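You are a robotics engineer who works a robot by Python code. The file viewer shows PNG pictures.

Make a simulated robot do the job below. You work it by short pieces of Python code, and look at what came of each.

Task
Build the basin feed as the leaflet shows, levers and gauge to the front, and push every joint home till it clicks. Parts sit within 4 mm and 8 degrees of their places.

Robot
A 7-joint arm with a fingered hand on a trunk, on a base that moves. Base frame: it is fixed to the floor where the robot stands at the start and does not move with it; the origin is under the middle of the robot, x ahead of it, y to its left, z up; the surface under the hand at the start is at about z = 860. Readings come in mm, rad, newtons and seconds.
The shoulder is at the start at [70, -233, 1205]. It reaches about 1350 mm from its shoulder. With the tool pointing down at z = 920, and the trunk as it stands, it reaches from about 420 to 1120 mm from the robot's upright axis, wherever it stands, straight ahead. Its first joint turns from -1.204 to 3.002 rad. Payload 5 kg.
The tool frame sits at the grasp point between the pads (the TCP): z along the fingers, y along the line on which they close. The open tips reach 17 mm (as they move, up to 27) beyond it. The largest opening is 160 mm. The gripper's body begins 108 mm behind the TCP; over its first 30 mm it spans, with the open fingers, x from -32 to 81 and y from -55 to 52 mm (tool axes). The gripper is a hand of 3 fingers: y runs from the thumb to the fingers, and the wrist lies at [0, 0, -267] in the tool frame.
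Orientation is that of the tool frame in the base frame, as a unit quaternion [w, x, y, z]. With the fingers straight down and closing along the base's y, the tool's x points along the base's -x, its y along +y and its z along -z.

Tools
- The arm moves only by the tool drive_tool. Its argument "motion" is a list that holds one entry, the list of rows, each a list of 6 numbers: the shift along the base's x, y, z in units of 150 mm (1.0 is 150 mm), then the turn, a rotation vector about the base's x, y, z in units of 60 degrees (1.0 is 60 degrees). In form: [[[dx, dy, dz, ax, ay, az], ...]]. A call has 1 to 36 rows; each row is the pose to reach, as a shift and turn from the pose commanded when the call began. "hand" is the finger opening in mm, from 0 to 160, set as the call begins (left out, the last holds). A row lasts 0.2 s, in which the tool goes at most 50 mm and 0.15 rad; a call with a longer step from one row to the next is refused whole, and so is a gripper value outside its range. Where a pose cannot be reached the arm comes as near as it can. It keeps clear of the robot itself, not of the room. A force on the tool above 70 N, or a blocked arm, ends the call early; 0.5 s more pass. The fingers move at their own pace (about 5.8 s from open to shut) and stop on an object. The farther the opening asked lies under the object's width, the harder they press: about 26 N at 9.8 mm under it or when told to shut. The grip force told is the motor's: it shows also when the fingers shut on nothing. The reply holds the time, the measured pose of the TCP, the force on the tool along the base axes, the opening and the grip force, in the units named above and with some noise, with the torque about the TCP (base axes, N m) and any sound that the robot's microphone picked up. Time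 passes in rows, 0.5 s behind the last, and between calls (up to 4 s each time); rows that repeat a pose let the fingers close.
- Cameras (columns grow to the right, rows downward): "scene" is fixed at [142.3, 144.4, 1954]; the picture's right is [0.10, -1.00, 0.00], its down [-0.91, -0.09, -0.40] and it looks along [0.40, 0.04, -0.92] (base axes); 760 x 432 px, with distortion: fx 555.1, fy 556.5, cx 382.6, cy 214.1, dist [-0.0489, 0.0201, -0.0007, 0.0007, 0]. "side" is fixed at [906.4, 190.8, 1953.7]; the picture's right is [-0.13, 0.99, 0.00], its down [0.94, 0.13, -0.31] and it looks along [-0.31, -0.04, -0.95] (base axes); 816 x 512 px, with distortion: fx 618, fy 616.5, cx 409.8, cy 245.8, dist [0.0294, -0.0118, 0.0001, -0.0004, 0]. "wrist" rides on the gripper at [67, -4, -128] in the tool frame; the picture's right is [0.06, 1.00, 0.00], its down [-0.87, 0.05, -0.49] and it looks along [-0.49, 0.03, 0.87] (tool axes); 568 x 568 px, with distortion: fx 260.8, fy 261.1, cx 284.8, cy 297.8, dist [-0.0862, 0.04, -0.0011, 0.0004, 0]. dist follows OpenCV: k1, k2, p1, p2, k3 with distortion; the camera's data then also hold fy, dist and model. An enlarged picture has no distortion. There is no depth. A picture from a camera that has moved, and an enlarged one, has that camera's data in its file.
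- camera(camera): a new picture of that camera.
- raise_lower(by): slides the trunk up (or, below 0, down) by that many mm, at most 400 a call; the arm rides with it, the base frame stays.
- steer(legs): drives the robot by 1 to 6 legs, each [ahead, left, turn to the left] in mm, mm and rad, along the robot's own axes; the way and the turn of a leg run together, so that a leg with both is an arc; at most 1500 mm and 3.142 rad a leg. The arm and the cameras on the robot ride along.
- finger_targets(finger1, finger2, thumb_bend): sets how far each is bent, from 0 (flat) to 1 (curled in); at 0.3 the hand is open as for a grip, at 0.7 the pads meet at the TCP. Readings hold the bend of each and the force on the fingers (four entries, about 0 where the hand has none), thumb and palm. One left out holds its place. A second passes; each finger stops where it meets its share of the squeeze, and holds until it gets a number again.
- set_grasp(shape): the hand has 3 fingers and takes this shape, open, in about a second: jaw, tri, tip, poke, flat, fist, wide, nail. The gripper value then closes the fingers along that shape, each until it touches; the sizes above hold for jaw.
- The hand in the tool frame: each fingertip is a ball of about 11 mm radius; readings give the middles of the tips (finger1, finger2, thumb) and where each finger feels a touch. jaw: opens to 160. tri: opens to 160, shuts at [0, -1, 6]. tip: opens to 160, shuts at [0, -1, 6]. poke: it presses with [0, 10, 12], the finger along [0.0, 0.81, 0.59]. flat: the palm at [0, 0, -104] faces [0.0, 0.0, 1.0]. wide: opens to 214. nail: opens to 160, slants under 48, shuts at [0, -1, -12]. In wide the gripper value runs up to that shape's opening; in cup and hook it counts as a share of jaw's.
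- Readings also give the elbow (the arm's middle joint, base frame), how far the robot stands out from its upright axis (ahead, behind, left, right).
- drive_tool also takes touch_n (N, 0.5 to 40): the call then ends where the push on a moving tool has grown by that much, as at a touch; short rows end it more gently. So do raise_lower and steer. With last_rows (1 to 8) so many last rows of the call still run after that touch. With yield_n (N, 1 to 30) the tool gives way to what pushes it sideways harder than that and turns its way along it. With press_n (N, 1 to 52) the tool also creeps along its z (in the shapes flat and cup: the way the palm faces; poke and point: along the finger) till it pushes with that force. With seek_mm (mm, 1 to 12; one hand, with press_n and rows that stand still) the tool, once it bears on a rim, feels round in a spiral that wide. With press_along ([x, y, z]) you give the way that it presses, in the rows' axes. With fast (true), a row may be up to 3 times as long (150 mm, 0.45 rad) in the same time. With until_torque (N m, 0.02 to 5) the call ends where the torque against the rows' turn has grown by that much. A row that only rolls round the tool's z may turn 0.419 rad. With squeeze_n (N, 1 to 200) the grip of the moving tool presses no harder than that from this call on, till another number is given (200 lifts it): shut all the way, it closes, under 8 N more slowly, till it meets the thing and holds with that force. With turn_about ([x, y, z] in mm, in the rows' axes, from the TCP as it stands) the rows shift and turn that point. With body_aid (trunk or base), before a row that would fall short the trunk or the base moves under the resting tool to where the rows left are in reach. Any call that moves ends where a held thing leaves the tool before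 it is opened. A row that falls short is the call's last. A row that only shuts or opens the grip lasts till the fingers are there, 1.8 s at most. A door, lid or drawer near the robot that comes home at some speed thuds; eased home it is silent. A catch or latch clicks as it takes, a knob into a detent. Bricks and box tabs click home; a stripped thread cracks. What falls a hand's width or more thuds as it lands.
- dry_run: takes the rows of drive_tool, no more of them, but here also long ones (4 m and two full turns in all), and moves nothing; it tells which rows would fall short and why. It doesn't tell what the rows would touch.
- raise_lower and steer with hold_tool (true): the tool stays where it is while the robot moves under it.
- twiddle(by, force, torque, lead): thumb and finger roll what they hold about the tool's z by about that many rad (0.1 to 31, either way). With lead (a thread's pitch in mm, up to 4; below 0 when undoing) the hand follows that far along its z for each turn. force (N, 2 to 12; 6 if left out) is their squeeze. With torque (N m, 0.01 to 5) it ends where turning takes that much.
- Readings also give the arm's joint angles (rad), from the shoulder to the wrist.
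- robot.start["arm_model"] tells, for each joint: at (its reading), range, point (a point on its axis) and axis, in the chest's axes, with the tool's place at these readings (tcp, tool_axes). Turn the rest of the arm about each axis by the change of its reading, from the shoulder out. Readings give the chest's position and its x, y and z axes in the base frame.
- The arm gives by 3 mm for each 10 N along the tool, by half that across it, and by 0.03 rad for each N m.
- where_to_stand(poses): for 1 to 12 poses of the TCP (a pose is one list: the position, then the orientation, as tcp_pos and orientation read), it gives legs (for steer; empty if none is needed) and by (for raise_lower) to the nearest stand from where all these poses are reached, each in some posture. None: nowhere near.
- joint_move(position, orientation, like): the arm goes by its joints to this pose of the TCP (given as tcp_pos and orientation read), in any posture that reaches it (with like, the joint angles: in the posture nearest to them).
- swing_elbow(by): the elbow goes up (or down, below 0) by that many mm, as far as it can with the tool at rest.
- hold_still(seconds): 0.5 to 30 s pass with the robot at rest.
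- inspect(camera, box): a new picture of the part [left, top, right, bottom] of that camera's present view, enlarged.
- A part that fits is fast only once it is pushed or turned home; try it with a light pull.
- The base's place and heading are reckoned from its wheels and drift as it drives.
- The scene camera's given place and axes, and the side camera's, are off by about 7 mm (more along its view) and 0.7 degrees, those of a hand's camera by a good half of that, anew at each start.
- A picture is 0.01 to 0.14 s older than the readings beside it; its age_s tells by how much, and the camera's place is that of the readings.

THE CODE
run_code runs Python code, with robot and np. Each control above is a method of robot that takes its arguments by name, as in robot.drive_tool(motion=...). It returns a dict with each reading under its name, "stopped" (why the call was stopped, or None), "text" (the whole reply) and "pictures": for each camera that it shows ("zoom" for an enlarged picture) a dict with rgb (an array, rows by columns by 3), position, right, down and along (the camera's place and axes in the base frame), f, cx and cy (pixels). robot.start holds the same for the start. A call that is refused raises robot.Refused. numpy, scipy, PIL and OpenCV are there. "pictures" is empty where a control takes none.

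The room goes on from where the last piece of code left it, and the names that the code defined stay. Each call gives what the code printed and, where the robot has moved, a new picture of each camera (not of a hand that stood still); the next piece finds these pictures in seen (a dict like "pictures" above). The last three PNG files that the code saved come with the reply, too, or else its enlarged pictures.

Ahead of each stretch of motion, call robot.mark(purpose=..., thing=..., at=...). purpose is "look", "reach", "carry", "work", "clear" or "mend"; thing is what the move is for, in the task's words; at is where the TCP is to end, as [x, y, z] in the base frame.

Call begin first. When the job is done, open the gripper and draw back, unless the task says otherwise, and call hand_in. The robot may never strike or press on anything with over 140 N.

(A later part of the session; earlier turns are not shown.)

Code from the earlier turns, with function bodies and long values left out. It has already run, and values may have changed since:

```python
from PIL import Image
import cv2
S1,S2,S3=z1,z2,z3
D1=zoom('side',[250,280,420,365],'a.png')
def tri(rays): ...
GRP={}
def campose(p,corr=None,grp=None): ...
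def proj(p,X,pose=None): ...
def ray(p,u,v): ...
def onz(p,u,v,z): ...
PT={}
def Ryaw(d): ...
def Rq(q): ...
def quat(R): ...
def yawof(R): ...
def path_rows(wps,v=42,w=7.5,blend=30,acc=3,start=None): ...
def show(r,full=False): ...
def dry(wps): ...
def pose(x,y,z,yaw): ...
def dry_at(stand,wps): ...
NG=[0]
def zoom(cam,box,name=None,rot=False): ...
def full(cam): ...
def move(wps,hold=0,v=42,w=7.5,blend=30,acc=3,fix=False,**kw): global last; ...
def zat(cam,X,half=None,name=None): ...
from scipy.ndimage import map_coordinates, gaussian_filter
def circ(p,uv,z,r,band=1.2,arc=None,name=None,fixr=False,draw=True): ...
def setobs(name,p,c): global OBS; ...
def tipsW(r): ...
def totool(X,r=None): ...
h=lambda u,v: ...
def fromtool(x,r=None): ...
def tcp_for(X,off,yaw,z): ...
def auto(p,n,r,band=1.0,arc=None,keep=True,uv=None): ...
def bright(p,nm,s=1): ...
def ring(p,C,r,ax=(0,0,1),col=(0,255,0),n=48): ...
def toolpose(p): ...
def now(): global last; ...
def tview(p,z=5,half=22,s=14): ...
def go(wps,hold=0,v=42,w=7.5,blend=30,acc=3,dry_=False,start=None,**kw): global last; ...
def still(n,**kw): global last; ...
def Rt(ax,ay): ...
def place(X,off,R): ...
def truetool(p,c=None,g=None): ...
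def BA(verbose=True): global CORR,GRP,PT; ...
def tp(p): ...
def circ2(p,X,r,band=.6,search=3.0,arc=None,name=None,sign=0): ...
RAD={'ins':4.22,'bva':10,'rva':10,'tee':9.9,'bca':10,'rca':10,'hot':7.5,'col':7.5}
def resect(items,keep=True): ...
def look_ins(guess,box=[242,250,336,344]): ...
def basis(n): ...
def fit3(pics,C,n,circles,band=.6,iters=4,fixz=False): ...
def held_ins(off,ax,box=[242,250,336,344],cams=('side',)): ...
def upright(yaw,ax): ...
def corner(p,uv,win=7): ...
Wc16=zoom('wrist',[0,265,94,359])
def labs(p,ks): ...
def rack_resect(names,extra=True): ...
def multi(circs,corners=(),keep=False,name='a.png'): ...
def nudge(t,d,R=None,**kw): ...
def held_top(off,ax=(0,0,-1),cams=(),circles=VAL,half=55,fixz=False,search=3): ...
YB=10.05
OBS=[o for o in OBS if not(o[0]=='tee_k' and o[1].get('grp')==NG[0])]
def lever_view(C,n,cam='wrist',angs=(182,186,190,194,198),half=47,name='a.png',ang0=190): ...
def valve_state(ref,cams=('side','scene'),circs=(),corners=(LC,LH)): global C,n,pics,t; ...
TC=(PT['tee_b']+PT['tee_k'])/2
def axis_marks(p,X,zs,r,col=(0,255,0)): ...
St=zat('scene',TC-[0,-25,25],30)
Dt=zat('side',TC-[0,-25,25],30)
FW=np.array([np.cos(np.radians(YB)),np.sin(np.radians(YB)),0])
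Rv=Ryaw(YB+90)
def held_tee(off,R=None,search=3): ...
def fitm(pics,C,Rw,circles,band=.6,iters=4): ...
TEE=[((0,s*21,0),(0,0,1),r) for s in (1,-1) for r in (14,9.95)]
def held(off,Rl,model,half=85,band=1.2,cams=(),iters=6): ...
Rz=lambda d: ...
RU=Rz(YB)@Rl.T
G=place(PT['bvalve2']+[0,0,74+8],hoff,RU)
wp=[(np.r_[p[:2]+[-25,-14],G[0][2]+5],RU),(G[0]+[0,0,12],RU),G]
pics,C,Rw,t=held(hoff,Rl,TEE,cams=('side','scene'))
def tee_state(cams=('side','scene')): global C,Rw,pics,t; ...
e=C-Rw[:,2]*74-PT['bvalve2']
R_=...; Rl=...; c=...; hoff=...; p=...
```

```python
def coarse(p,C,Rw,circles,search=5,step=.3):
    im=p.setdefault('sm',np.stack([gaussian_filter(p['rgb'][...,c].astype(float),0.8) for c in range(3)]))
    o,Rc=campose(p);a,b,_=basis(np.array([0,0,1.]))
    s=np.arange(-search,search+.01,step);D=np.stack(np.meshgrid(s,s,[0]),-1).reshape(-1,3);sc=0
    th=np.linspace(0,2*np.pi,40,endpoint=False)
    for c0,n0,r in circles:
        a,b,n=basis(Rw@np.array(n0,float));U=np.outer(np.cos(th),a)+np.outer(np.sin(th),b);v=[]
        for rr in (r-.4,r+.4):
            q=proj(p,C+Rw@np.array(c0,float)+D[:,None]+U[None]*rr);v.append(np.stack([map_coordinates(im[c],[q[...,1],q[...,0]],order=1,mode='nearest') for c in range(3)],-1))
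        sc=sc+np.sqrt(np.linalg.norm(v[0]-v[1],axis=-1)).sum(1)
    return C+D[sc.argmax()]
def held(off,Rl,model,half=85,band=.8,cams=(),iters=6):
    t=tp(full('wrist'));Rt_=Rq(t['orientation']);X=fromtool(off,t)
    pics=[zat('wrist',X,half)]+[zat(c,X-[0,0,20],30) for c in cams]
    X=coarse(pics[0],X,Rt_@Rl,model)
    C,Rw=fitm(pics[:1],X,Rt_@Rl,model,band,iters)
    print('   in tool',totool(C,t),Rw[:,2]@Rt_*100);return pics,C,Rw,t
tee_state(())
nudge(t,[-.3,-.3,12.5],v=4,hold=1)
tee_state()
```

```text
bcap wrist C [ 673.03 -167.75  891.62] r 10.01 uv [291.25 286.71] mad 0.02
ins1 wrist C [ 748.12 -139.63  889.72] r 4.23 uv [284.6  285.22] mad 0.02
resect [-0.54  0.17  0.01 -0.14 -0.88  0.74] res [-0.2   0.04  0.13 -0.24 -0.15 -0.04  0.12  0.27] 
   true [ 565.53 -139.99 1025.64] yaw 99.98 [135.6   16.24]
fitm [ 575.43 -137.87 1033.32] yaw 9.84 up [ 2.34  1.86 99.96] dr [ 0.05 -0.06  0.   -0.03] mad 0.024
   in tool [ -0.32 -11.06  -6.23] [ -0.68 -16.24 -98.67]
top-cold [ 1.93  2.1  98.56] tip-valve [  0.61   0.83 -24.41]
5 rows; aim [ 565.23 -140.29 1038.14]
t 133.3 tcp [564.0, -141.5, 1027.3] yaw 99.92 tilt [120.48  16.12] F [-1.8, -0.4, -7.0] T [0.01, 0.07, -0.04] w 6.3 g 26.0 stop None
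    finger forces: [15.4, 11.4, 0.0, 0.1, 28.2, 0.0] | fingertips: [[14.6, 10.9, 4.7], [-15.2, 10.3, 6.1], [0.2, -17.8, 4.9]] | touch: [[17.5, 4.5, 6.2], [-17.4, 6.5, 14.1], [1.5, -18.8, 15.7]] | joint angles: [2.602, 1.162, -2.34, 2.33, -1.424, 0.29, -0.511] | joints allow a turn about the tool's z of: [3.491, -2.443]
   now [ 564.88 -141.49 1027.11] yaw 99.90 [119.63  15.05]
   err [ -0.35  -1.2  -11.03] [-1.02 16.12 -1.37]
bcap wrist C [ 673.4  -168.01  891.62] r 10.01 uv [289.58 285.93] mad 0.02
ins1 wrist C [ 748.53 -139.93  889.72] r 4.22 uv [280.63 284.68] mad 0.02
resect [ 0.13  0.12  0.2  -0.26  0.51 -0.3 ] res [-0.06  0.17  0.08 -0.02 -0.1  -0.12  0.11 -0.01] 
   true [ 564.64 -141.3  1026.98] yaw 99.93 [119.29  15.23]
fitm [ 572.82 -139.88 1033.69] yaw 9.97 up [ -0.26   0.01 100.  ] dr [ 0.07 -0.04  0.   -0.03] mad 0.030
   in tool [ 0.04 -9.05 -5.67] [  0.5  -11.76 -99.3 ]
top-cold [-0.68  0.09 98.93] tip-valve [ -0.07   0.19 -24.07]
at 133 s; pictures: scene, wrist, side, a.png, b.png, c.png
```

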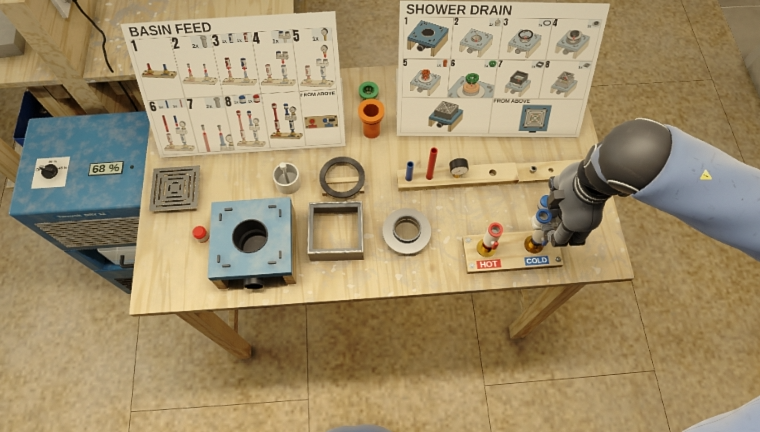

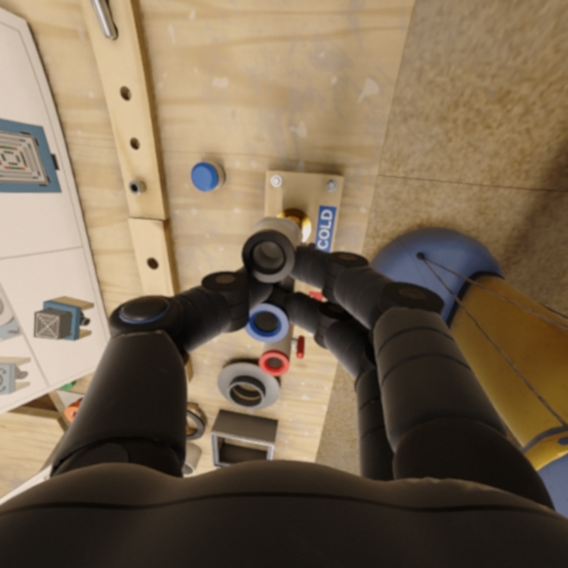

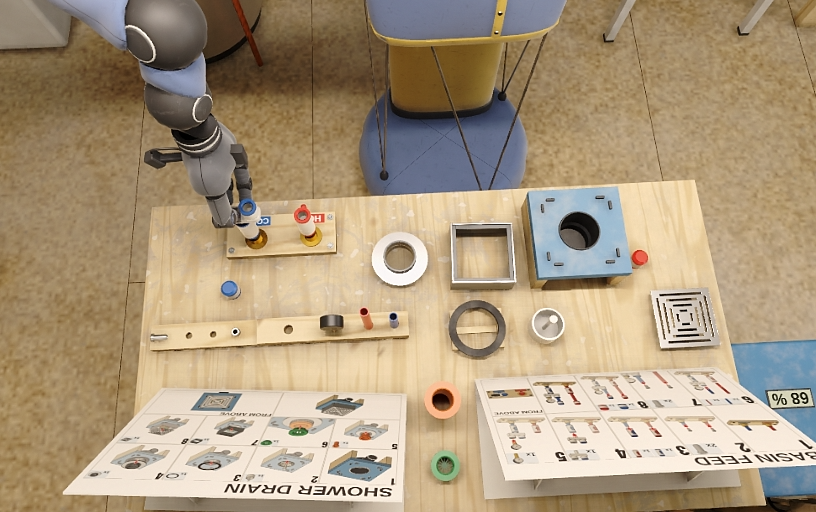

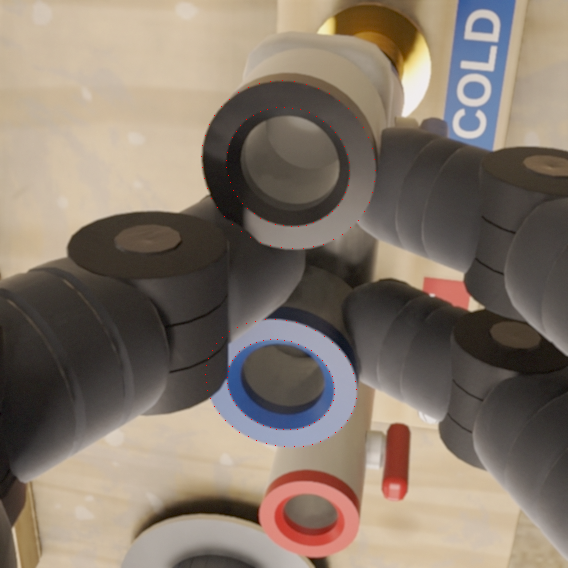

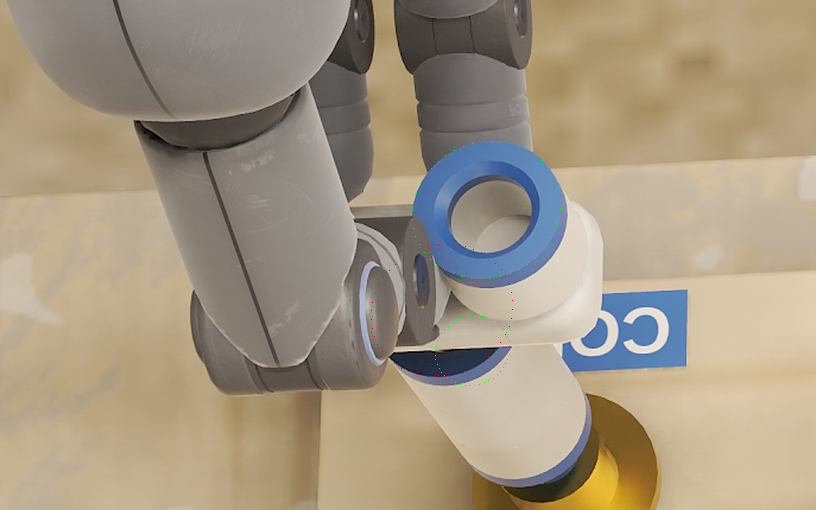

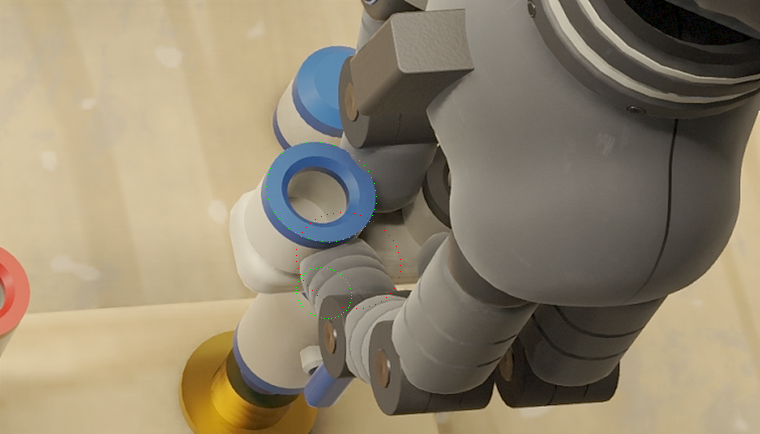

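```python
robot.mark(purpose='clear',thing='tee',at=list(t['tcp_pos']+[0,0,45]))
hoff=totool(C,t);Rl=Rq(t['orientation']).T@Rw
still(1,hand=36);tee_state(());TEEC,TEER=C.copy(),Rw.copy()
Gc,e=tri([ray(St,*h(412,519)),ray(Wc16,361,292)]);print(Gc,e)
Gf,gn=fit3([St,Wc16],Gc+FW*.5,-FW,[(18,0)],band=1.0,iters=6)
print(np.degrees(np.arctan2(gn[1],gn[0]))%360)
Gb,gb=fit3([Dt],Gf-gn*20,gn,[(19,0)],band=1.0,iters=6,fixz=True)
for q in (St,Wc16,Dt):
    for d in (1,19): ring(q,Gf-gn*d,20,gn)
    ring(q,np.r_[(Gf-gn*10)[:2],881],7.5)
bright(St,'a.png');bright(Wc16,'b.png');bright(Dt,'c.png')
```

```text
t 135.6 tcp [564.5, -141.8, 1026.8] yaw 99.92 tilt [119.45  11.78] F [-0.4, 0.2, -0.2] T [0.01, -0.04, 0.0] w 36.8 g 0.1 stop None
    mean force: [-0.17, 0.2, -0.57] | finger forces: [0.1, 0.0, 0.0, 0.0, 0.0, 0.0] | fingertips: [[15.6, 29.5, 6.4], [-15.6, 29.4, 6.3], [-0.5, -30.4, 4.7]] | joint angles: [2.601, 1.162, -2.339, 2.33, -1.424, 0.284, -0.511] | joints allow a turn about the tool's z of: [3.491, -2.443]
   now [ 565.21 -141.64 1026.63] yaw 99.94 [121.73  13.98]
bcap wrist C [ 673.25 -167.68  891.62] r 10.01 uv [287.42 290.12] mad 0.02
ins1 wrist C [ 748.43 -139.57  889.72] r 4.22 uv [284.  283.1] mad 0.02
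resect [ 0.05 -0.05  0.12  0.01  0.35  0.24] res [-0.22 -0.01  0.22 -0.05 -0.11 -0.04  0.14  0.08] 
   true [ 565.12 -141.65 1026.48] yaw 99.94 [121.33  13.87]
fitm [ 573.99 -139.96 1033.49] yaw 10.17 up [  0.79  -0.41 100.  ] dr [ 0.05 -0.05  0.03 -0.01] mad 0.022
   in tool [-0.09 -9.82 -5.86] [  1.27 -12.89 -99.16]
top-cold [ 0.49  0.02 98.73] tip-valve [  0.33   0.43 -24.26]
[708.32  26.01 919.8 ] [array([-0.05,  0.01, -0.03]), array([ 0.05, -0.01,  0.03])]
fit3 C [708.47  26.14 919.64] axis [-98.46 -17.49   0.23] tilt 89.9 dr [-0.44 -0.43] mad 0.029
190.07337776300895
fit3 C [728.42  29.78 919.6 ] axis [-98.46 -17.49   0.01] tilt 90.0 dr [-0.15] mad 0.115
at 136 s; pictures: scene, wrist, side, a.png, b.png, c.png
```

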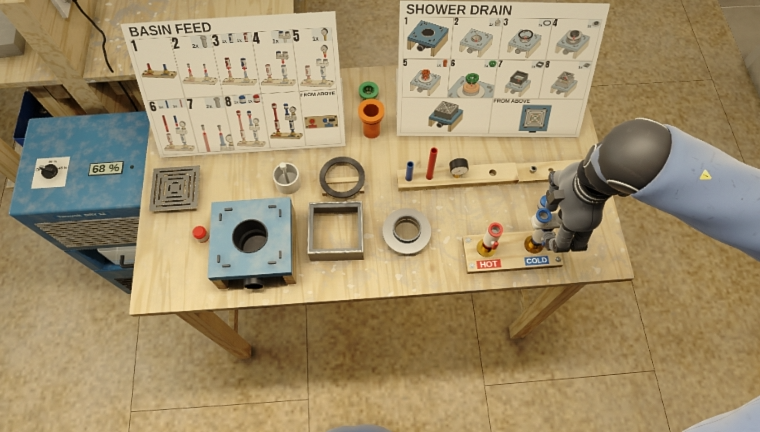

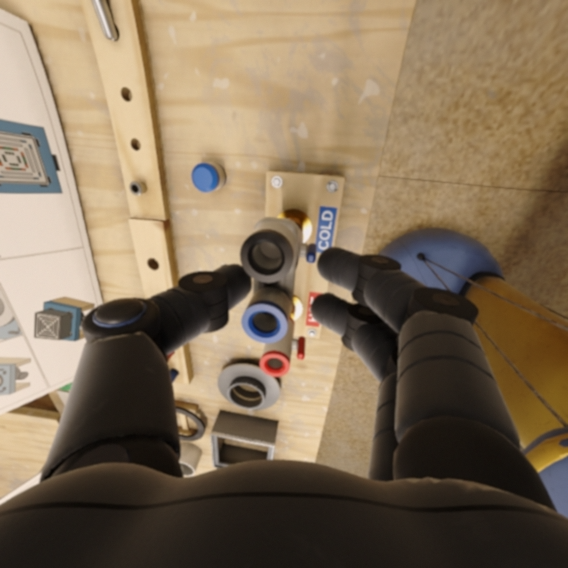

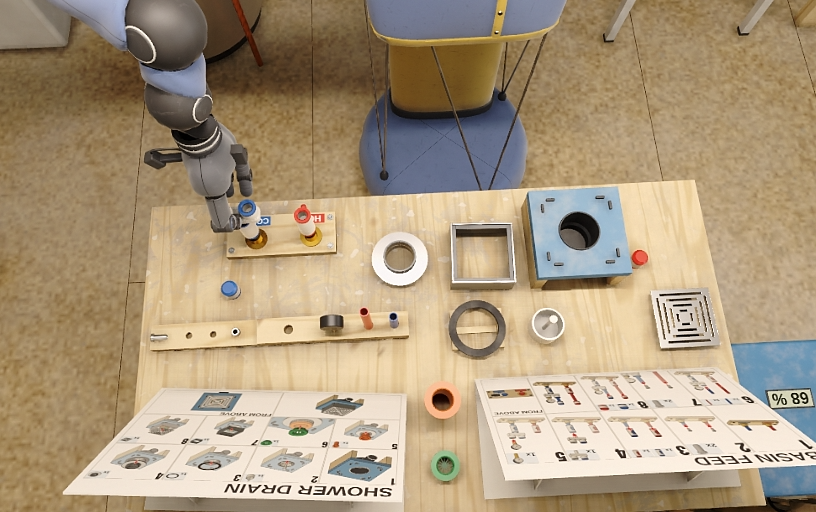

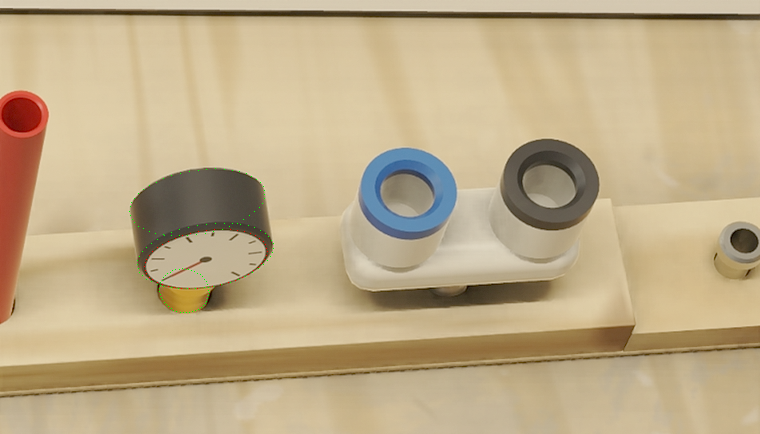

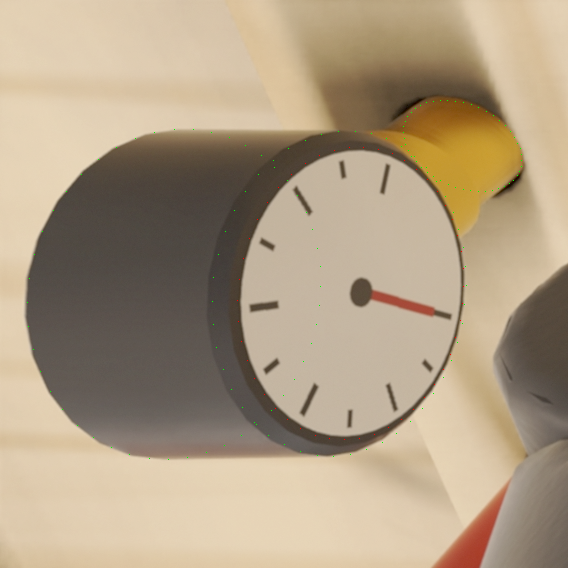

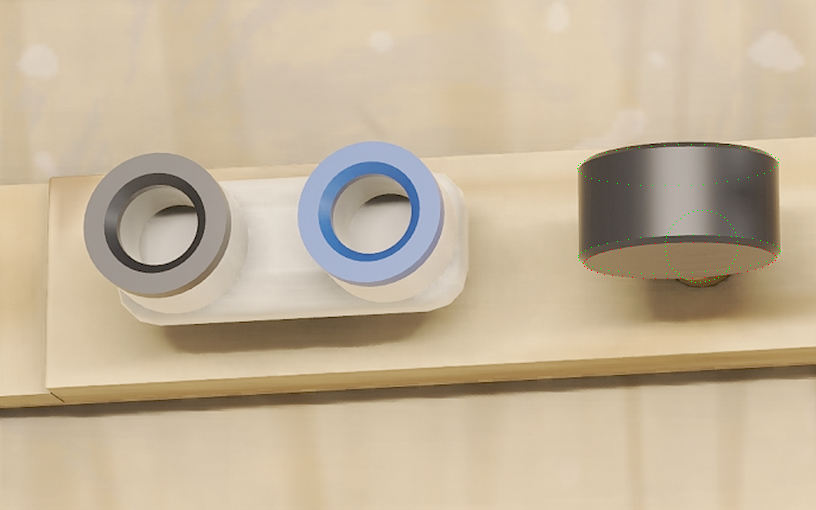

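```python
GC=Gf-gn*10.2;GOFF=np.array([0,0.6,7.5])
G=place(GC,GOFF,Rv)
robot.mark(purpose='reach',thing='gauge',at=list(G[0]))
p=t['tcp_pos'];R_=Rq(t['orientation'])
for q in (S1,D1):
    for n_ in ('rpipe','bpipe'):
        C_,r_,c_=circ2(q,PT[n_]-[0,0,.5],5.65,.4,1.5,name=n_);setobs(n_,q,proj(q,C_+[0,0,.5]))
for n_ in ('rpipe','bpipe'): PT[n_]=tri([ray(o[1],o[2],o[3]) for o in OBS if o[0]==n_ and o[1]['cam']!='wrist'])[0];print(n_,PT[n_])
go([(np.r_[p[:2],1085],R_),(np.r_[G[0][:2],1050],Rv),(G[0]+[0,0,40],Rv)],v=36,blend=25,start=t)
t=multi(['bcap','ins1'],[['Lc_fr','Lc_nr']]);print(totool(GC,t))
```

```text
rpipe scene C [708.31  87.22 992.83] r 5.62 uv [255.83 104.58] mad 0.06
bpipe scene C [700.3  131.56 943.06] r 5.67 uv [117.63 183.77] mad 0.05
rpipe side C [707.92  86.89 992.83] r 6.17 uv [545.92 202.31] mad 0.05
bpipe side C [700.31 131.42 943.06] r 6.03 uv [686.95 226.57] mad 0.08
rpipe [708.02  87.1  993.84]
bpipe [700.31 131.49 943.57]
13 rows; aim [719.1   28.03 967.12]
t 138.6 tcp [721.1, 28.8, 969.5] yaw 99.82 tilt [-0.48  5.64] F [-0.6, -0.6, -0.6] T [0.03, 0.01, 0.0] w 36.3 g 0.1 stop None
    finger forces: [0.0, 0.1, 0.1, 0.0, 0.0, 0.1] | fingertips: [[15.0, 27.6, 5.8], [-15.6, 29.4, 6.3], [-0.5, -30.4, 4.7]] | joint angles: [2.239, 0.705, -2.269, 1.922, -1.183, 0.38, -0.45] | joints allow a turn about the tool's z of: [3.491, -2.618]
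   now [720.59  29.7  969.22] yaw 99.85 [-0.62  6.35]
   err [1.48 1.67 2.1 ] [ 6.35  0.63 -3.55]
Traceback (most recent call last):
  File "code76", line 11, in <module>
    t=multi(['bcap','ins1'],[['Lc_fr','Lc_nr']]);print(totool(GC,t))
  File "code50", line 8, in multi
    q=zat('wrist',np.mean([PT[k] for k in ks],0),50 if len(ks)<3 else 65);it+=labs(q,ks);ps.append(q)
                                                                              ~~~~^^^^^^
  File "code45", line 6, in labs
    def labs(p,ks): return [(k,p,{'uv':corner(p,proj(p,PT[k]))}) for k in ks]
                                       ~~~~~~^^^^^^^^^^^^^^^^^
  File "code42", line 5, in corner
    for w_ in (win*2,win): c=cv2.cornerSubPix(g,c,(w_,w_),(1,1),(3,50,.01))
                             ~~~~~~~~~~~~~~~~^^^^^^^^^^^^^^^^^^^^^^^^^^^^^^
cv2.error: OpenCV(4.12.0) /io/opencv/modules/imgproc/src/cornersubpix.cpp:99: error: (-215:Assertion failed) Rect(0, 0, src.cols, src.rows).contains(cT) in function 'cornerSubPix'
at 139 s; pictures: scene, wrist, side, 672_zoom.png, 674_zoom.png, 676_zoom.png
```

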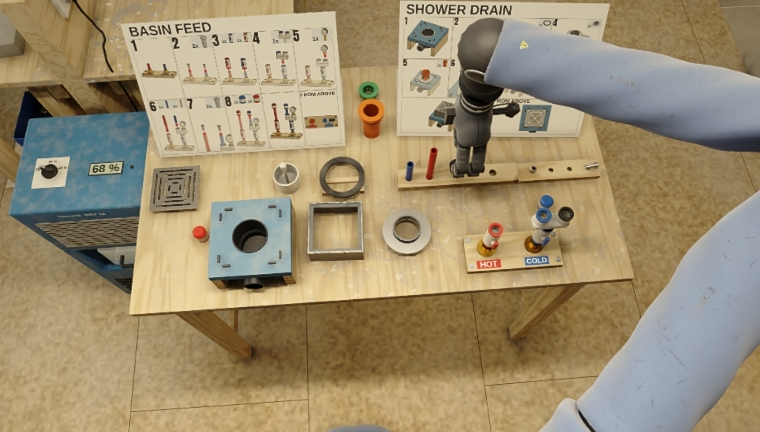

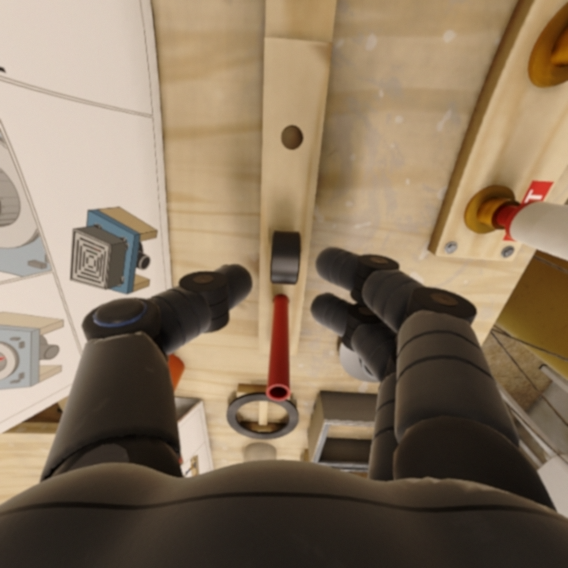

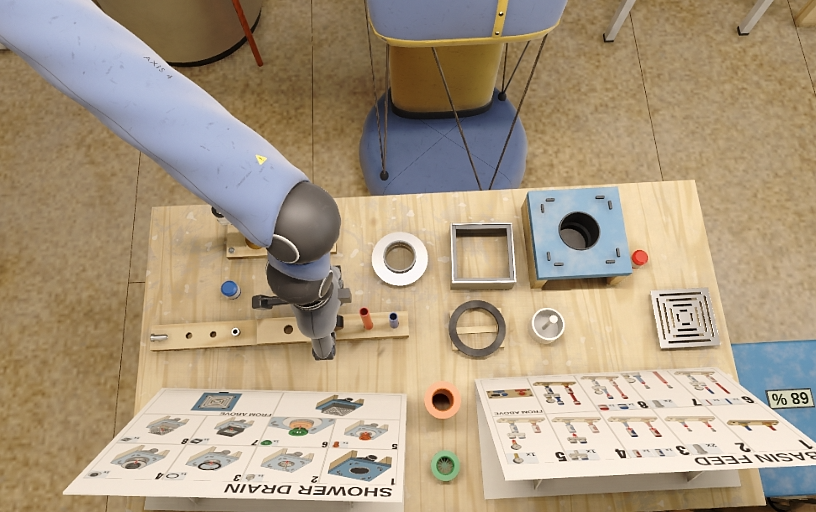

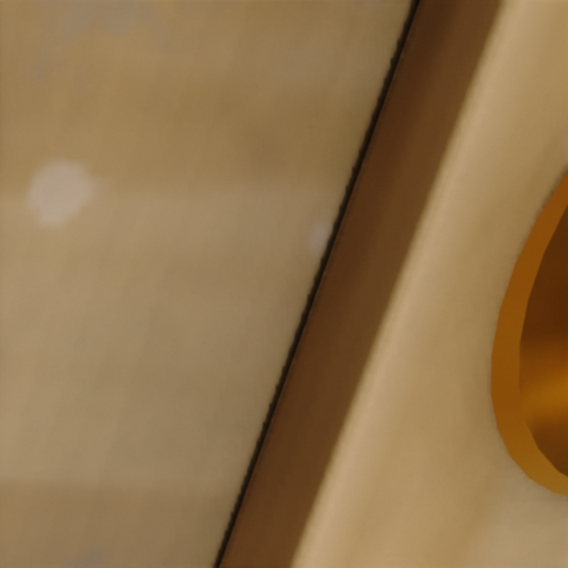

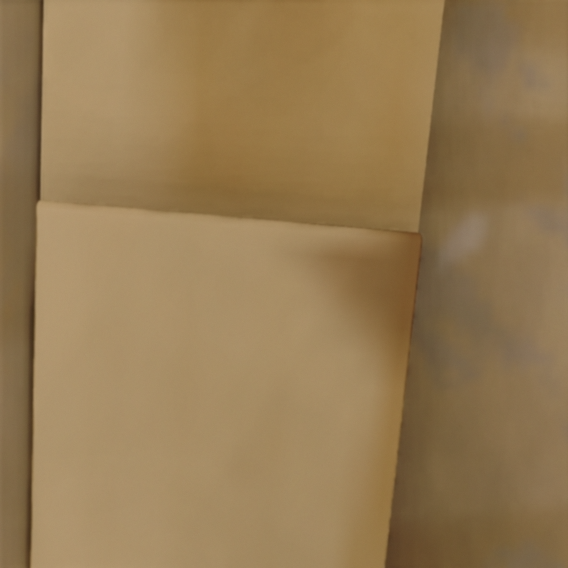

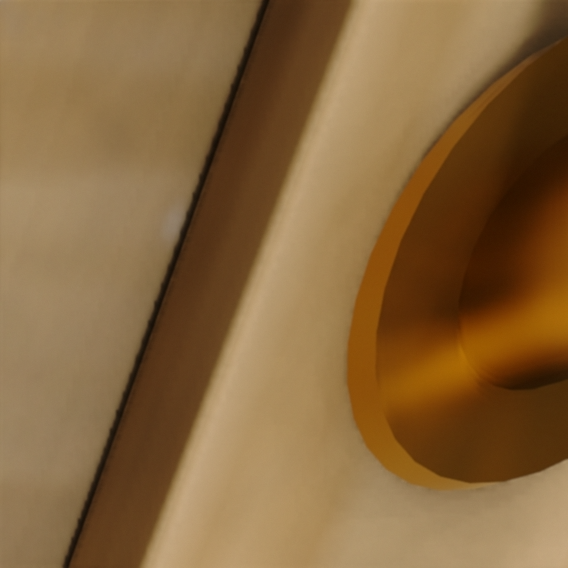

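```python
RAD.update({'rpi':7.5,'bpi':7.5,'hol':8.5})
Sh=zat('scene',np.r_[TC[:2],881],22)
for z in (880,881,882): circ2(Sh,np.r_[TC[:2],z],8.5,.6,1)
print(TC)
PT['holeT']=np.r_[TC[:2],881.6]
t=multi([('rpipe',{'arc':(0,200)}),'holeT'],[['Lh_fr','Lh_nr']]);print(totool(GC,t))
```

```text
None scene C [733.1  -51.15 880.  ] r 8.23 uv [379.82 213.82] mad 0.03
None scene C [732.55 -50.97 881.  ] r 8.23 uv [379.82 213.82] mad 0.03
None scene C [732.  -50.8 882. ] r 8.22 uv [379.82 213.82] mad 0.03
[732.48 -50.94 935.69]
rpipe wrist C [709.21  87.75 993.84] r 7.55 uv [275.02 282.88] mad 0.02
holeT wrist C [733.43 -49.73 881.6 ] r 8.16 uv [272.19 296.63] mad 0.02
resect [ 2.91 -0.44 -0.75  0.64 -9.73  0.92] res [ 0.22  0.21  0.04 -0.59  0.8  -1.15 -1.29  3.57] 
   true [719.38  28.54 969.63] yaw 99.53 [7.32 7.59]
[ 0.77  1.38 49.99]
at 139 s; pictures: a.png
```

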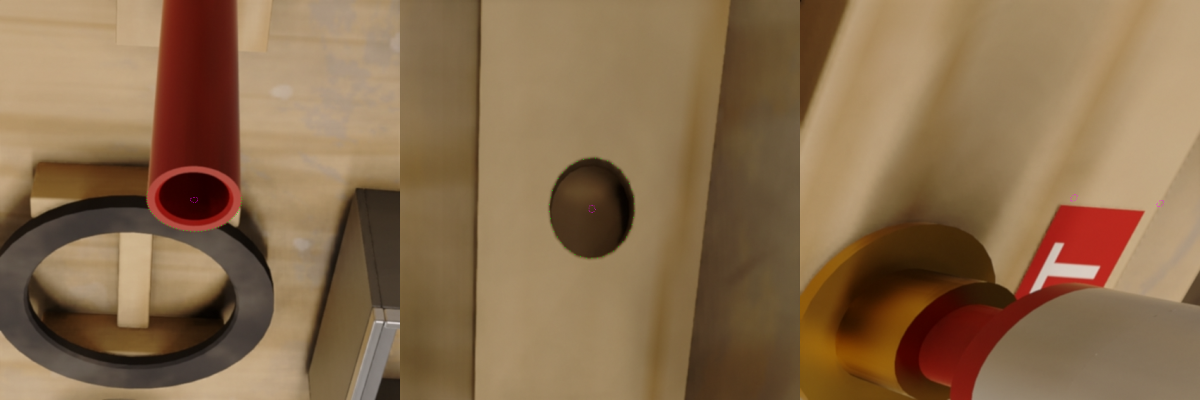

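```python
PT['holeT'][2]=881.1;RAD['hol']=8.2
def multi(circs,corners=(),keep=False,name='a.png'):
    it=[];ps=[];GRP.pop(NG[0],None)
    for c in circs:
        n,ex=(c,{}) if isinstance(c,str) else c
        q=zat('wrist',PT[n],50);ps.append(q)
        uv=circ2(q,PT[n],ex.get('r',RAD.get(n[:3])),arc=ex.get('arc'),name=n)[2];it.append((n,q,{'uv':uv}))
    if it and corners: resect(it,keep=False)
    for ks in corners:
        q=zat('wrist',np.mean([PT[k] for k in ks],0),50 if len(ks)<3 else 65);it+=labs(q,ks);ps.append(q)
    t=resect(it,keep=keep)
    for n,q,_ in it: ring(q,PT[n],.6,col=(255,0,255),n=12)
    Image.fromarray(np.hstack([cv2.resize(q['ov'],(400,400),interpolation=cv2.INTER_AREA) for q in ps])).save(name);return t
t=multi([('rpipe',{'arc':(0,200)}),'holeT'],[['Lh_fr','Lh_nr']]);e=totool(GC,t)-GOFF;print(e)
if np.abs(e[:2]).max()<3.5:
    d=Rq(t['orientation'])@e;d[:2]*=.6
    nudge(t,d,R=Rv,v=14,acc=2,hand=28)
    t=multi(['holeT'],[['Lh_fr']]);e=totool(GC,t)-GOFF;print(e)
    Wg0=zat('wrist',GC-[0,0,10],55)
    for dd in (-9,9): ring(Wg0,GC+gn*dd,20,gn)
    bright(Wg0,'b.png')
```

```text
rpipe wrist C [709.21  87.74 993.84] r 7.55 uv [275.03 282.86] mad 0.02
holeT wrist C [733.43 -49.75 881.1 ] r 8.18 uv [272.19 296.65] mad 0.03
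resect [ 1.18 -0.41 -0.78  0.68  0.53 -0.68] res [ 0.17  0.06 -0.08 -0.13] 
   true [719.56  28.59 969.65] yaw 99.90 [-0.58  5.66]
resect [ 0.91 -0.39 -0.81  0.76  2.17 -0.71] res [ 0.21 -0.11 -0.36  0.    0.27  0.15 -0.04 -0.08] 
   true [719.58  28.6  969.68] yaw 99.94 [-1.93  5.25]
[ 0.75  0.51 42.55]
5 rows; aim [719.3   28.23 927.12]
t 139.9 tcp [718.1, 27.4, 928.4] yaw 99.82 tilt [ 0.48 -5.64] F [0.3, -0.4, 0.5] T [0.0, -0.03, 0.01] w 26.7 g 0.0 stop None
    finger forces: [0.0, 0.0, 0.0, 0.0, 0.0, 0.0] | fingertips: [[15.0, 25.6, 6.0], [-15.3, 23.2, 7.0], [0.2, -24.7, 5.2]] | joint angles: [2.147, 0.724, -2.222, 1.923, -1.203, 0.305, -0.45] | joints allow a turn about the tool's z of: [3.491, -2.618]
   now [719.46  27.33 927.42] yaw 100.03 [-1.57 -1.65]
   err [ 0.16 -0.91  0.3 ] [-1.65  1.57 -0.39]
holeT wrist C [732.74 -51.14 881.1 ] r 8.14 uv [279.79 286.2 ] mad 0.03
resect [ 0.18  0.19  0.11 -0.19  0.13  0.09] res [0.02 0.03] 
   true [719.21  27.52 927.42] yaw 100.03 [-1.76 -1.5 ]
Traceback (most recent call last):
  File "code78", line 19, in <module>
    t=multi(['holeT'],[['Lh_fr']]);e=totool(GC,t)-GOFF;print(e)
  File "code78", line 11, in multi
    q=zat('wrist',np.mean([PT[k] for k in ks],0),50 if len(ks)<3 else 65);it+=labs(q,ks);ps.append(q)
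                                                                              ~~~~^^^^^^
  File "code45", line 6, in labs
    def labs(p,ks): return [(k,p,{'uv':corner(p,proj(p,PT[k]))}) for k in ks]
                                       ~~~~~~^^^^^^^^^^^^^^^^^
  File "code42", line 5, in corner
    for w_ in (win*2,win): c=cv2.cornerSubPix(g,c,(w_,w_),(1,1),(3,50,.01))
                             ~~~~~~~~~~~~~~~~^^^^^^^^^^^^^^^^^^^^^^^^^^^^^^
cv2.error: OpenCV(4.12.0) /io/opencv/modules/imgproc/src/cornersubpix.cpp:99: error: (-215:Assertion failed) Rect(0, 0, src.cols, src.rows).contains(cT) in function 'cornerSubPix'
at 140 s; pictures: scene, wrist, side, a.png
```

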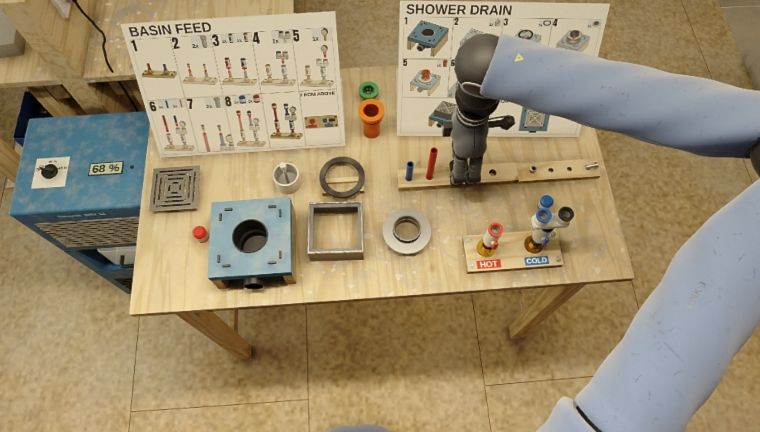

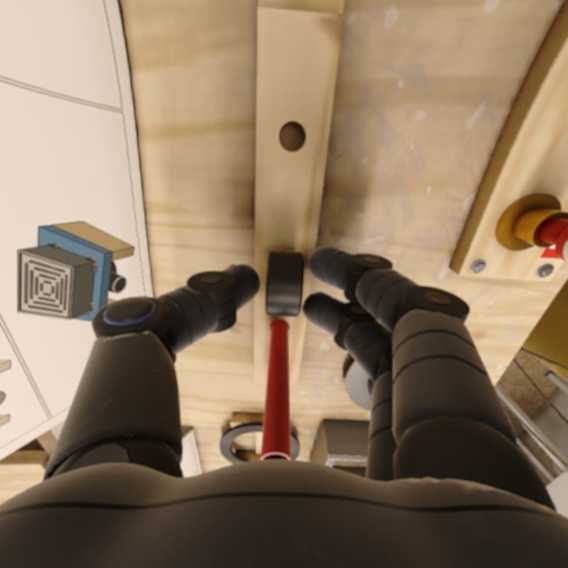

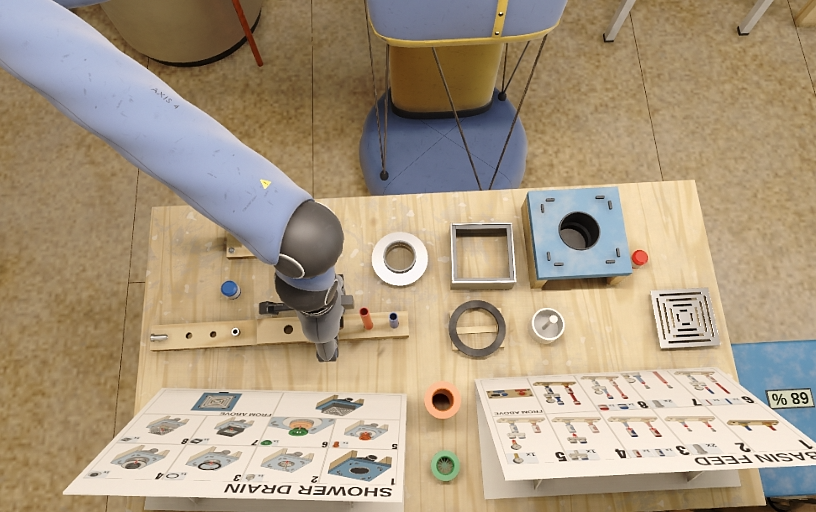

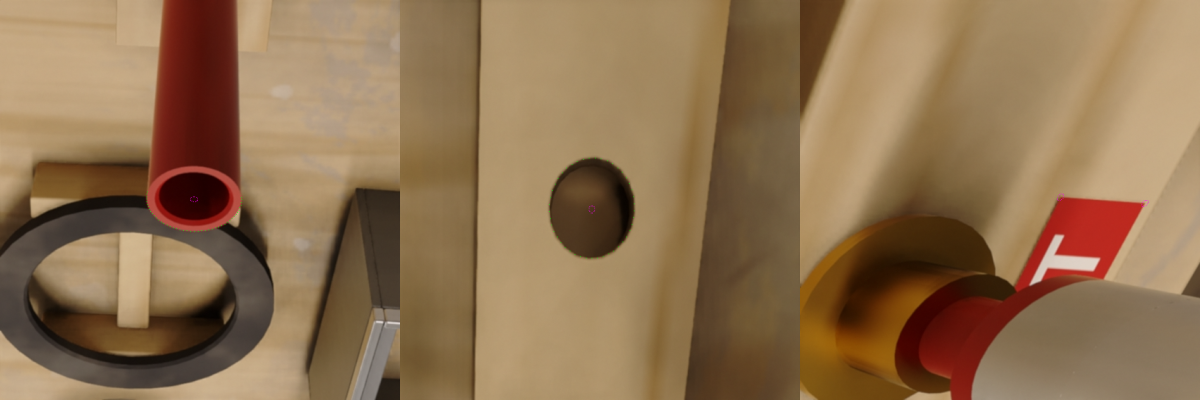

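```python
def labs(p,ks):
    out=[]
    for k in ks:
        uv=proj(p,PT[k])
        if 20<uv[0]<p['rgb'].shape[1]-20 and 20<uv[1]<p['rgb'].shape[0]-20: out.append((k,p,{'uv':corner(p,uv)}))
    return out
t=multi(['holeT'],[['Lh_fl']]);e=totool(GC,t)-GOFF;print(e)
def draw_gauge(q,C,Rw):
    q.pop('ov',None)
    for dd in (-8.8,8.8): ring(q,C+Rw[:,0]*dd,20,Rw[:,0],n=72)
    for dd in (-10.1,10.1): ring(q,C+Rw[:,0]*dd,18.7,Rw[:,0],col=(255,255,0),n=72)
    ring(q,C-Rw[:,2]*54.5,7.5,Rw[:,2],col=(0,255,255))
Wg0=zat('wrist',GC-[0,0,10],55);draw_gauge(Wg0,GC,Rz(YB));bright(Wg0,'a.png',2)
if np.abs(e).max()<2:
    still(1,hand=0)
    t=multi(['holeT'],[['Lh_fl']],name='c.png')
    Wg1=zat('wrist',GC-[0,0,10],55);draw_gauge(Wg1,GC,Rz(YB));bright(Wg1,'b.png',2)
```

```text
holeT wrist C [732.74 -51.14 881.1 ] r 8.14 uv [279.79 286.17] mad 0.03
resect [ 0.18  0.19  0.11 -0.19  0.13  0.09] res [0.02 0.03] 
   true [719.21  27.52 927.42] yaw 100.03 [-1.76 -1.5 ]
resect [-0.    0.73 -0.82 -0.46  0.08  1.85] res [-0.04 -0.13  0.04  0.27] 
   true [719.38  27.61 928.52] yaw 99.94 [-2.64 -1.43]
[-0.47  0.17  1.4 ]
t 141.1 tcp [717.9, 27.2, 928.2] yaw 99.82 tilt [-1.05 -4.35] F [-1.5, 0.3, 0.2] T [-0.03, 0.0, 0.01] w 14.8 g 26.3 stop None
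    mean force: [-0.56, 0.17, 0.44] | finger forces: [12.0, 12.0, 0.1, 0.0, 23.5, 0.0] | fingertips: [[15.3, 18.1, 6.3], [-15.2, 17.9, 5.6], [-0.3, -17.5, 4.0]] | touch: [[14.5, 9.7, 6.1], [-15.4, 10.3, 6.1], [0.0, -9.9, 4.5]] | joint angles: [2.147, 0.724, -2.222, 1.923, -1.203, 0.307, -0.45] | joints allow a turn about the tool's z of: [3.491, -2.618]
   now [719.39  27.13 927.28] yaw 100.04 [-2.07 -0.8 ]
holeT wrist C [732.74 -51.33 881.1 ] r 8.19 uv [284.83 285.48] mad 0.02
resect [ 0.13  0.32  0.19 -0.32  0.09  0.07] res [0.02 0.04] 
   true [719.14  27.51 927.29] yaw 100.03 [-2.26 -0.51]
resect [ 0.07  0.42  0.04 -0.37 -0.55  1.61] res [ 0.06 -0.11 -0.06  0.2 ] 
   true [719.29  27.55 927.48] yaw 99.94 [-2.46 -0.51]
at 141 s; pictures: scene, wrist, side, a.png, c.png, b.png
```

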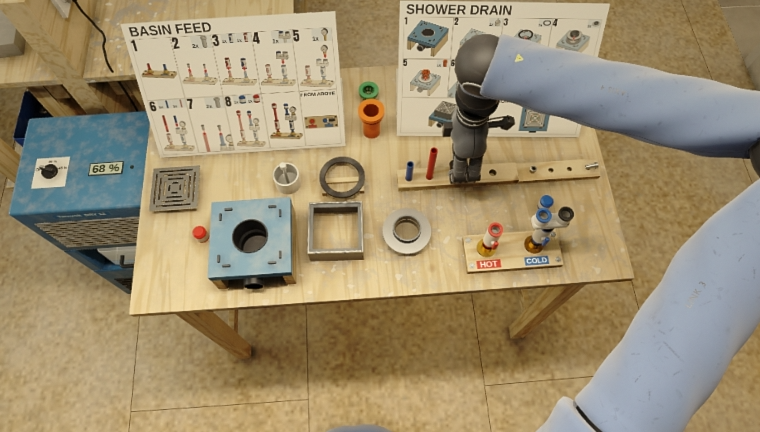

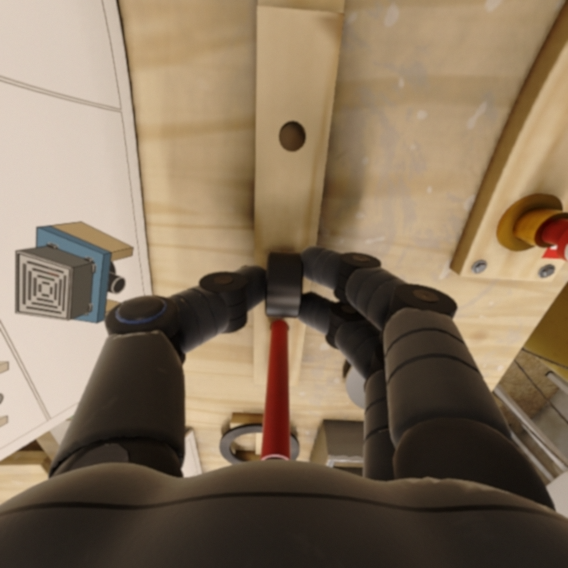

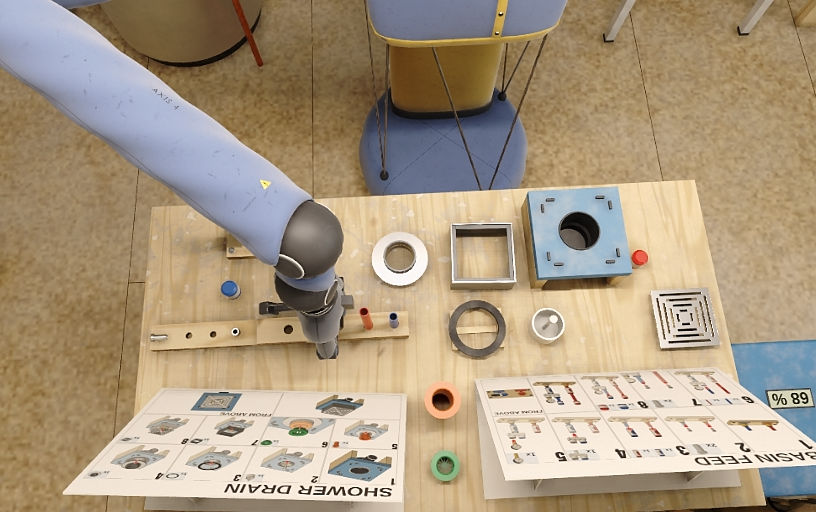

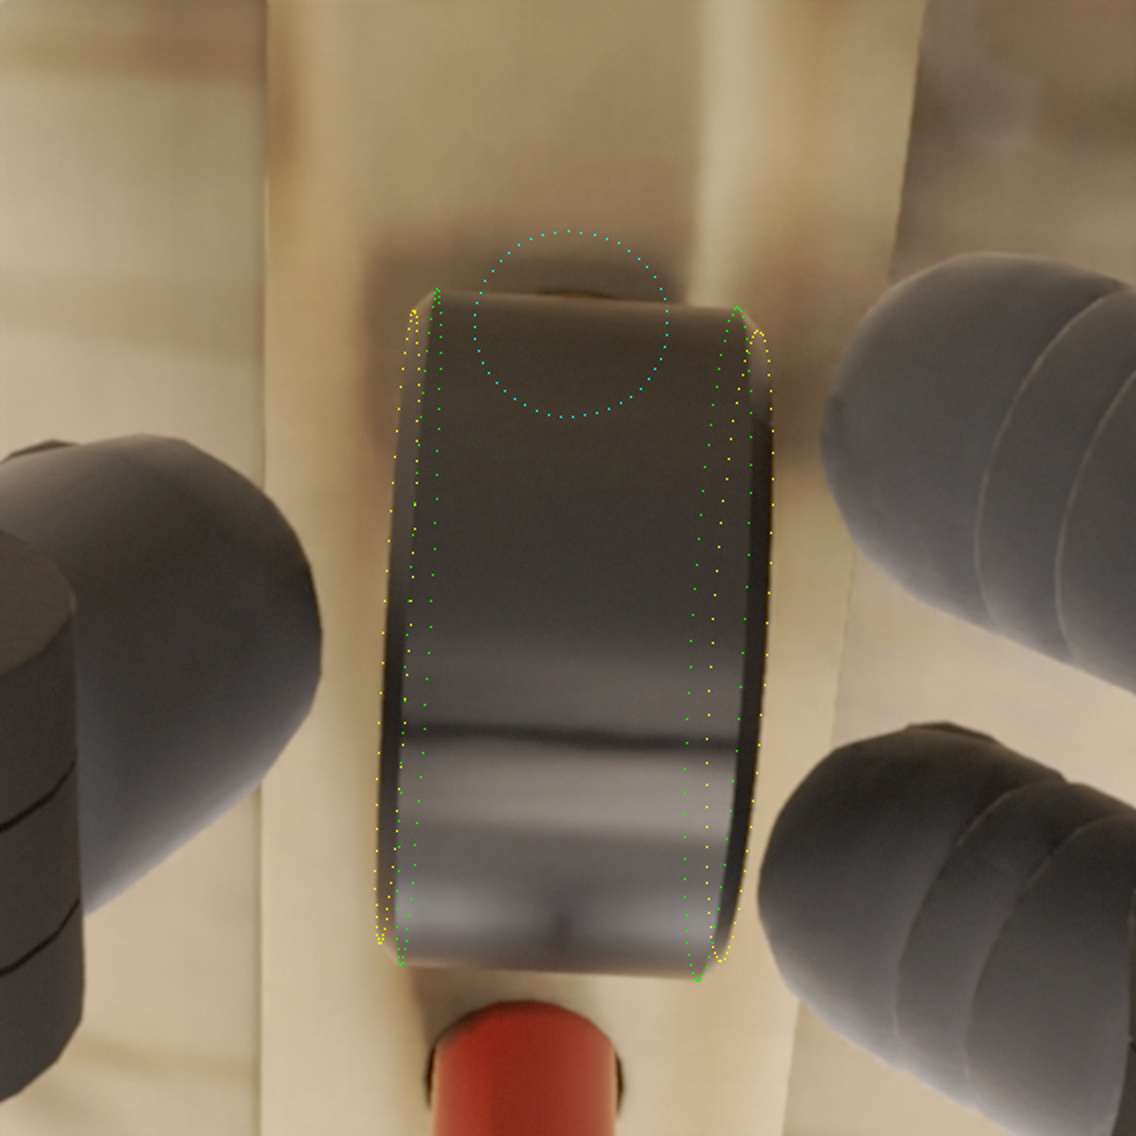

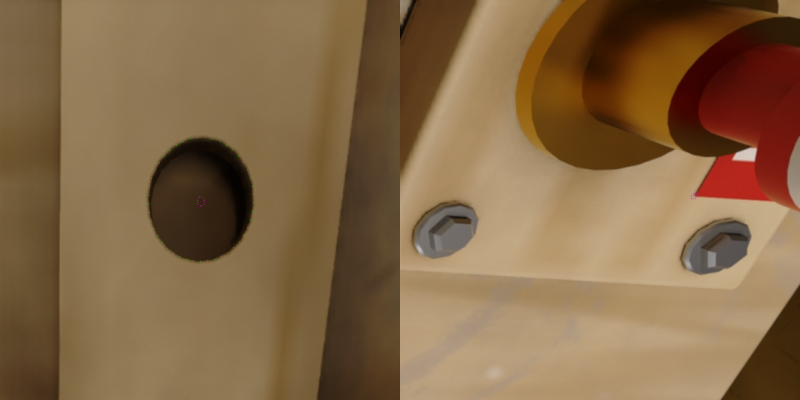

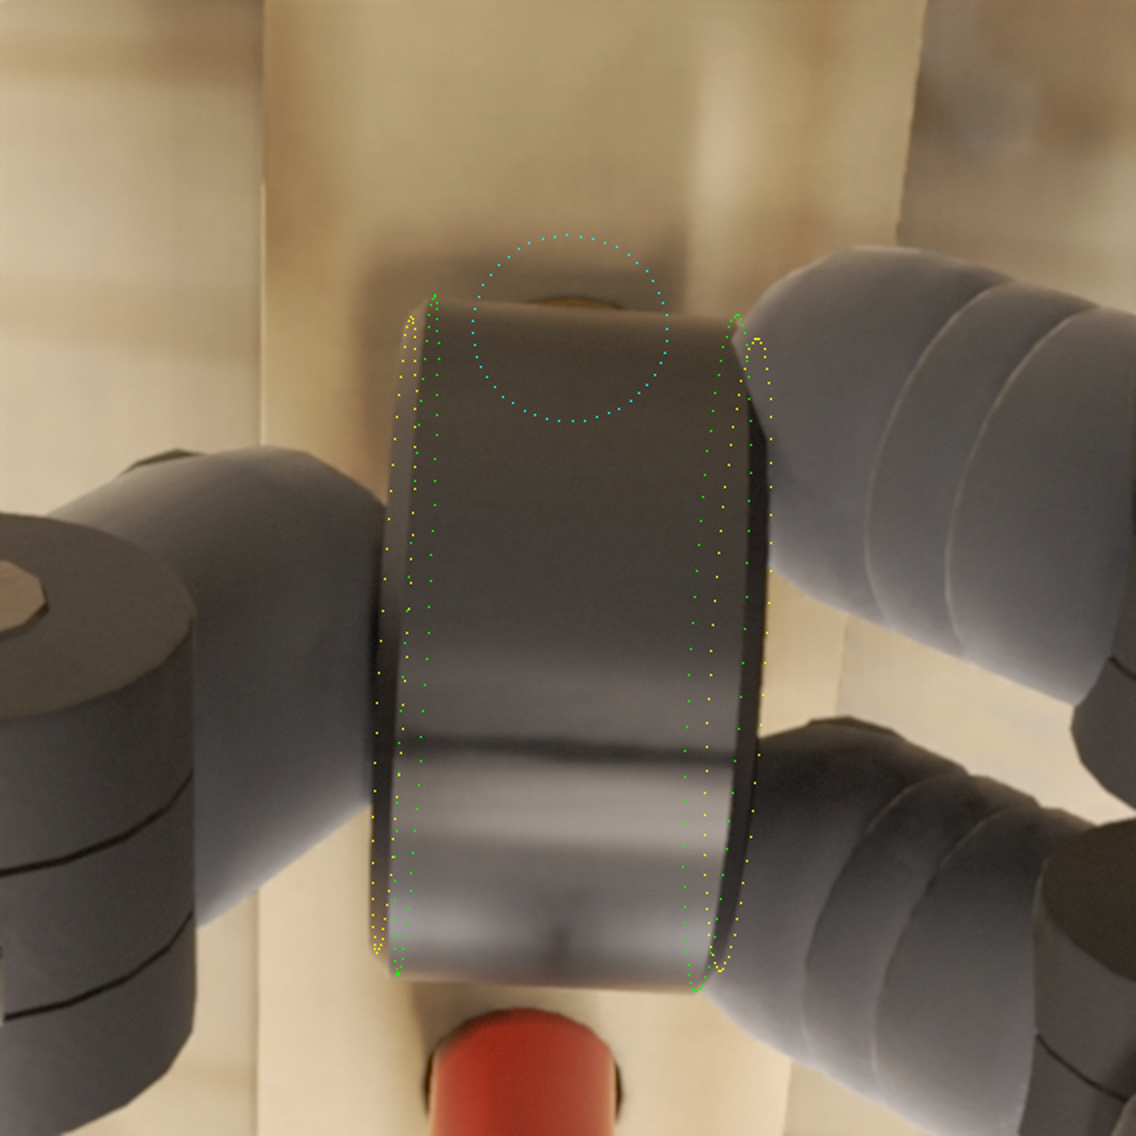

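```python
hoff=totool(GC,t);R_=Rq(t['orientation']);Rl=R_.T@Rz(YB)
def tee_fixed():
    global TEEC,TEER
    ps=[zat(c,TEEC,26) for c in ('scene',)]
    X=coarse(ps[0],TEEC,TEER,TEE,3);print('tee shift',X-TEEC)
tee_fixed()
SK=TEEC-TEER[:,1]*21
RU=Rz(YB)@Rl.T
G=place(SK+[0,0,58+8],hoff,RU)
robot.mark(purpose='carry',thing='gauge into the tee',at=list(G[0]-[0,0,30]))
p=t['tcp_pos']
wp=[(p+[0,0,75],R_),(np.r_[(p[:2]+G[0][:2])/2,G[0][2]+14],RU),(G[0]+[0,0,10],RU),G]
go(wp,v=28,blend=45,start=t,dry_=True)
```

```text
tee shift [0.3 0.  0. ]
16 every row is in reach
fingertips at the last pose, as now bent (base frame): [[562.0, -180.0, 1100.0], [557.0, -150.0, 1100.0], [595.0, -158.0, 1102.0]]
at 141 s; pictures: scene, wrist, side, 715_zoom.png
```

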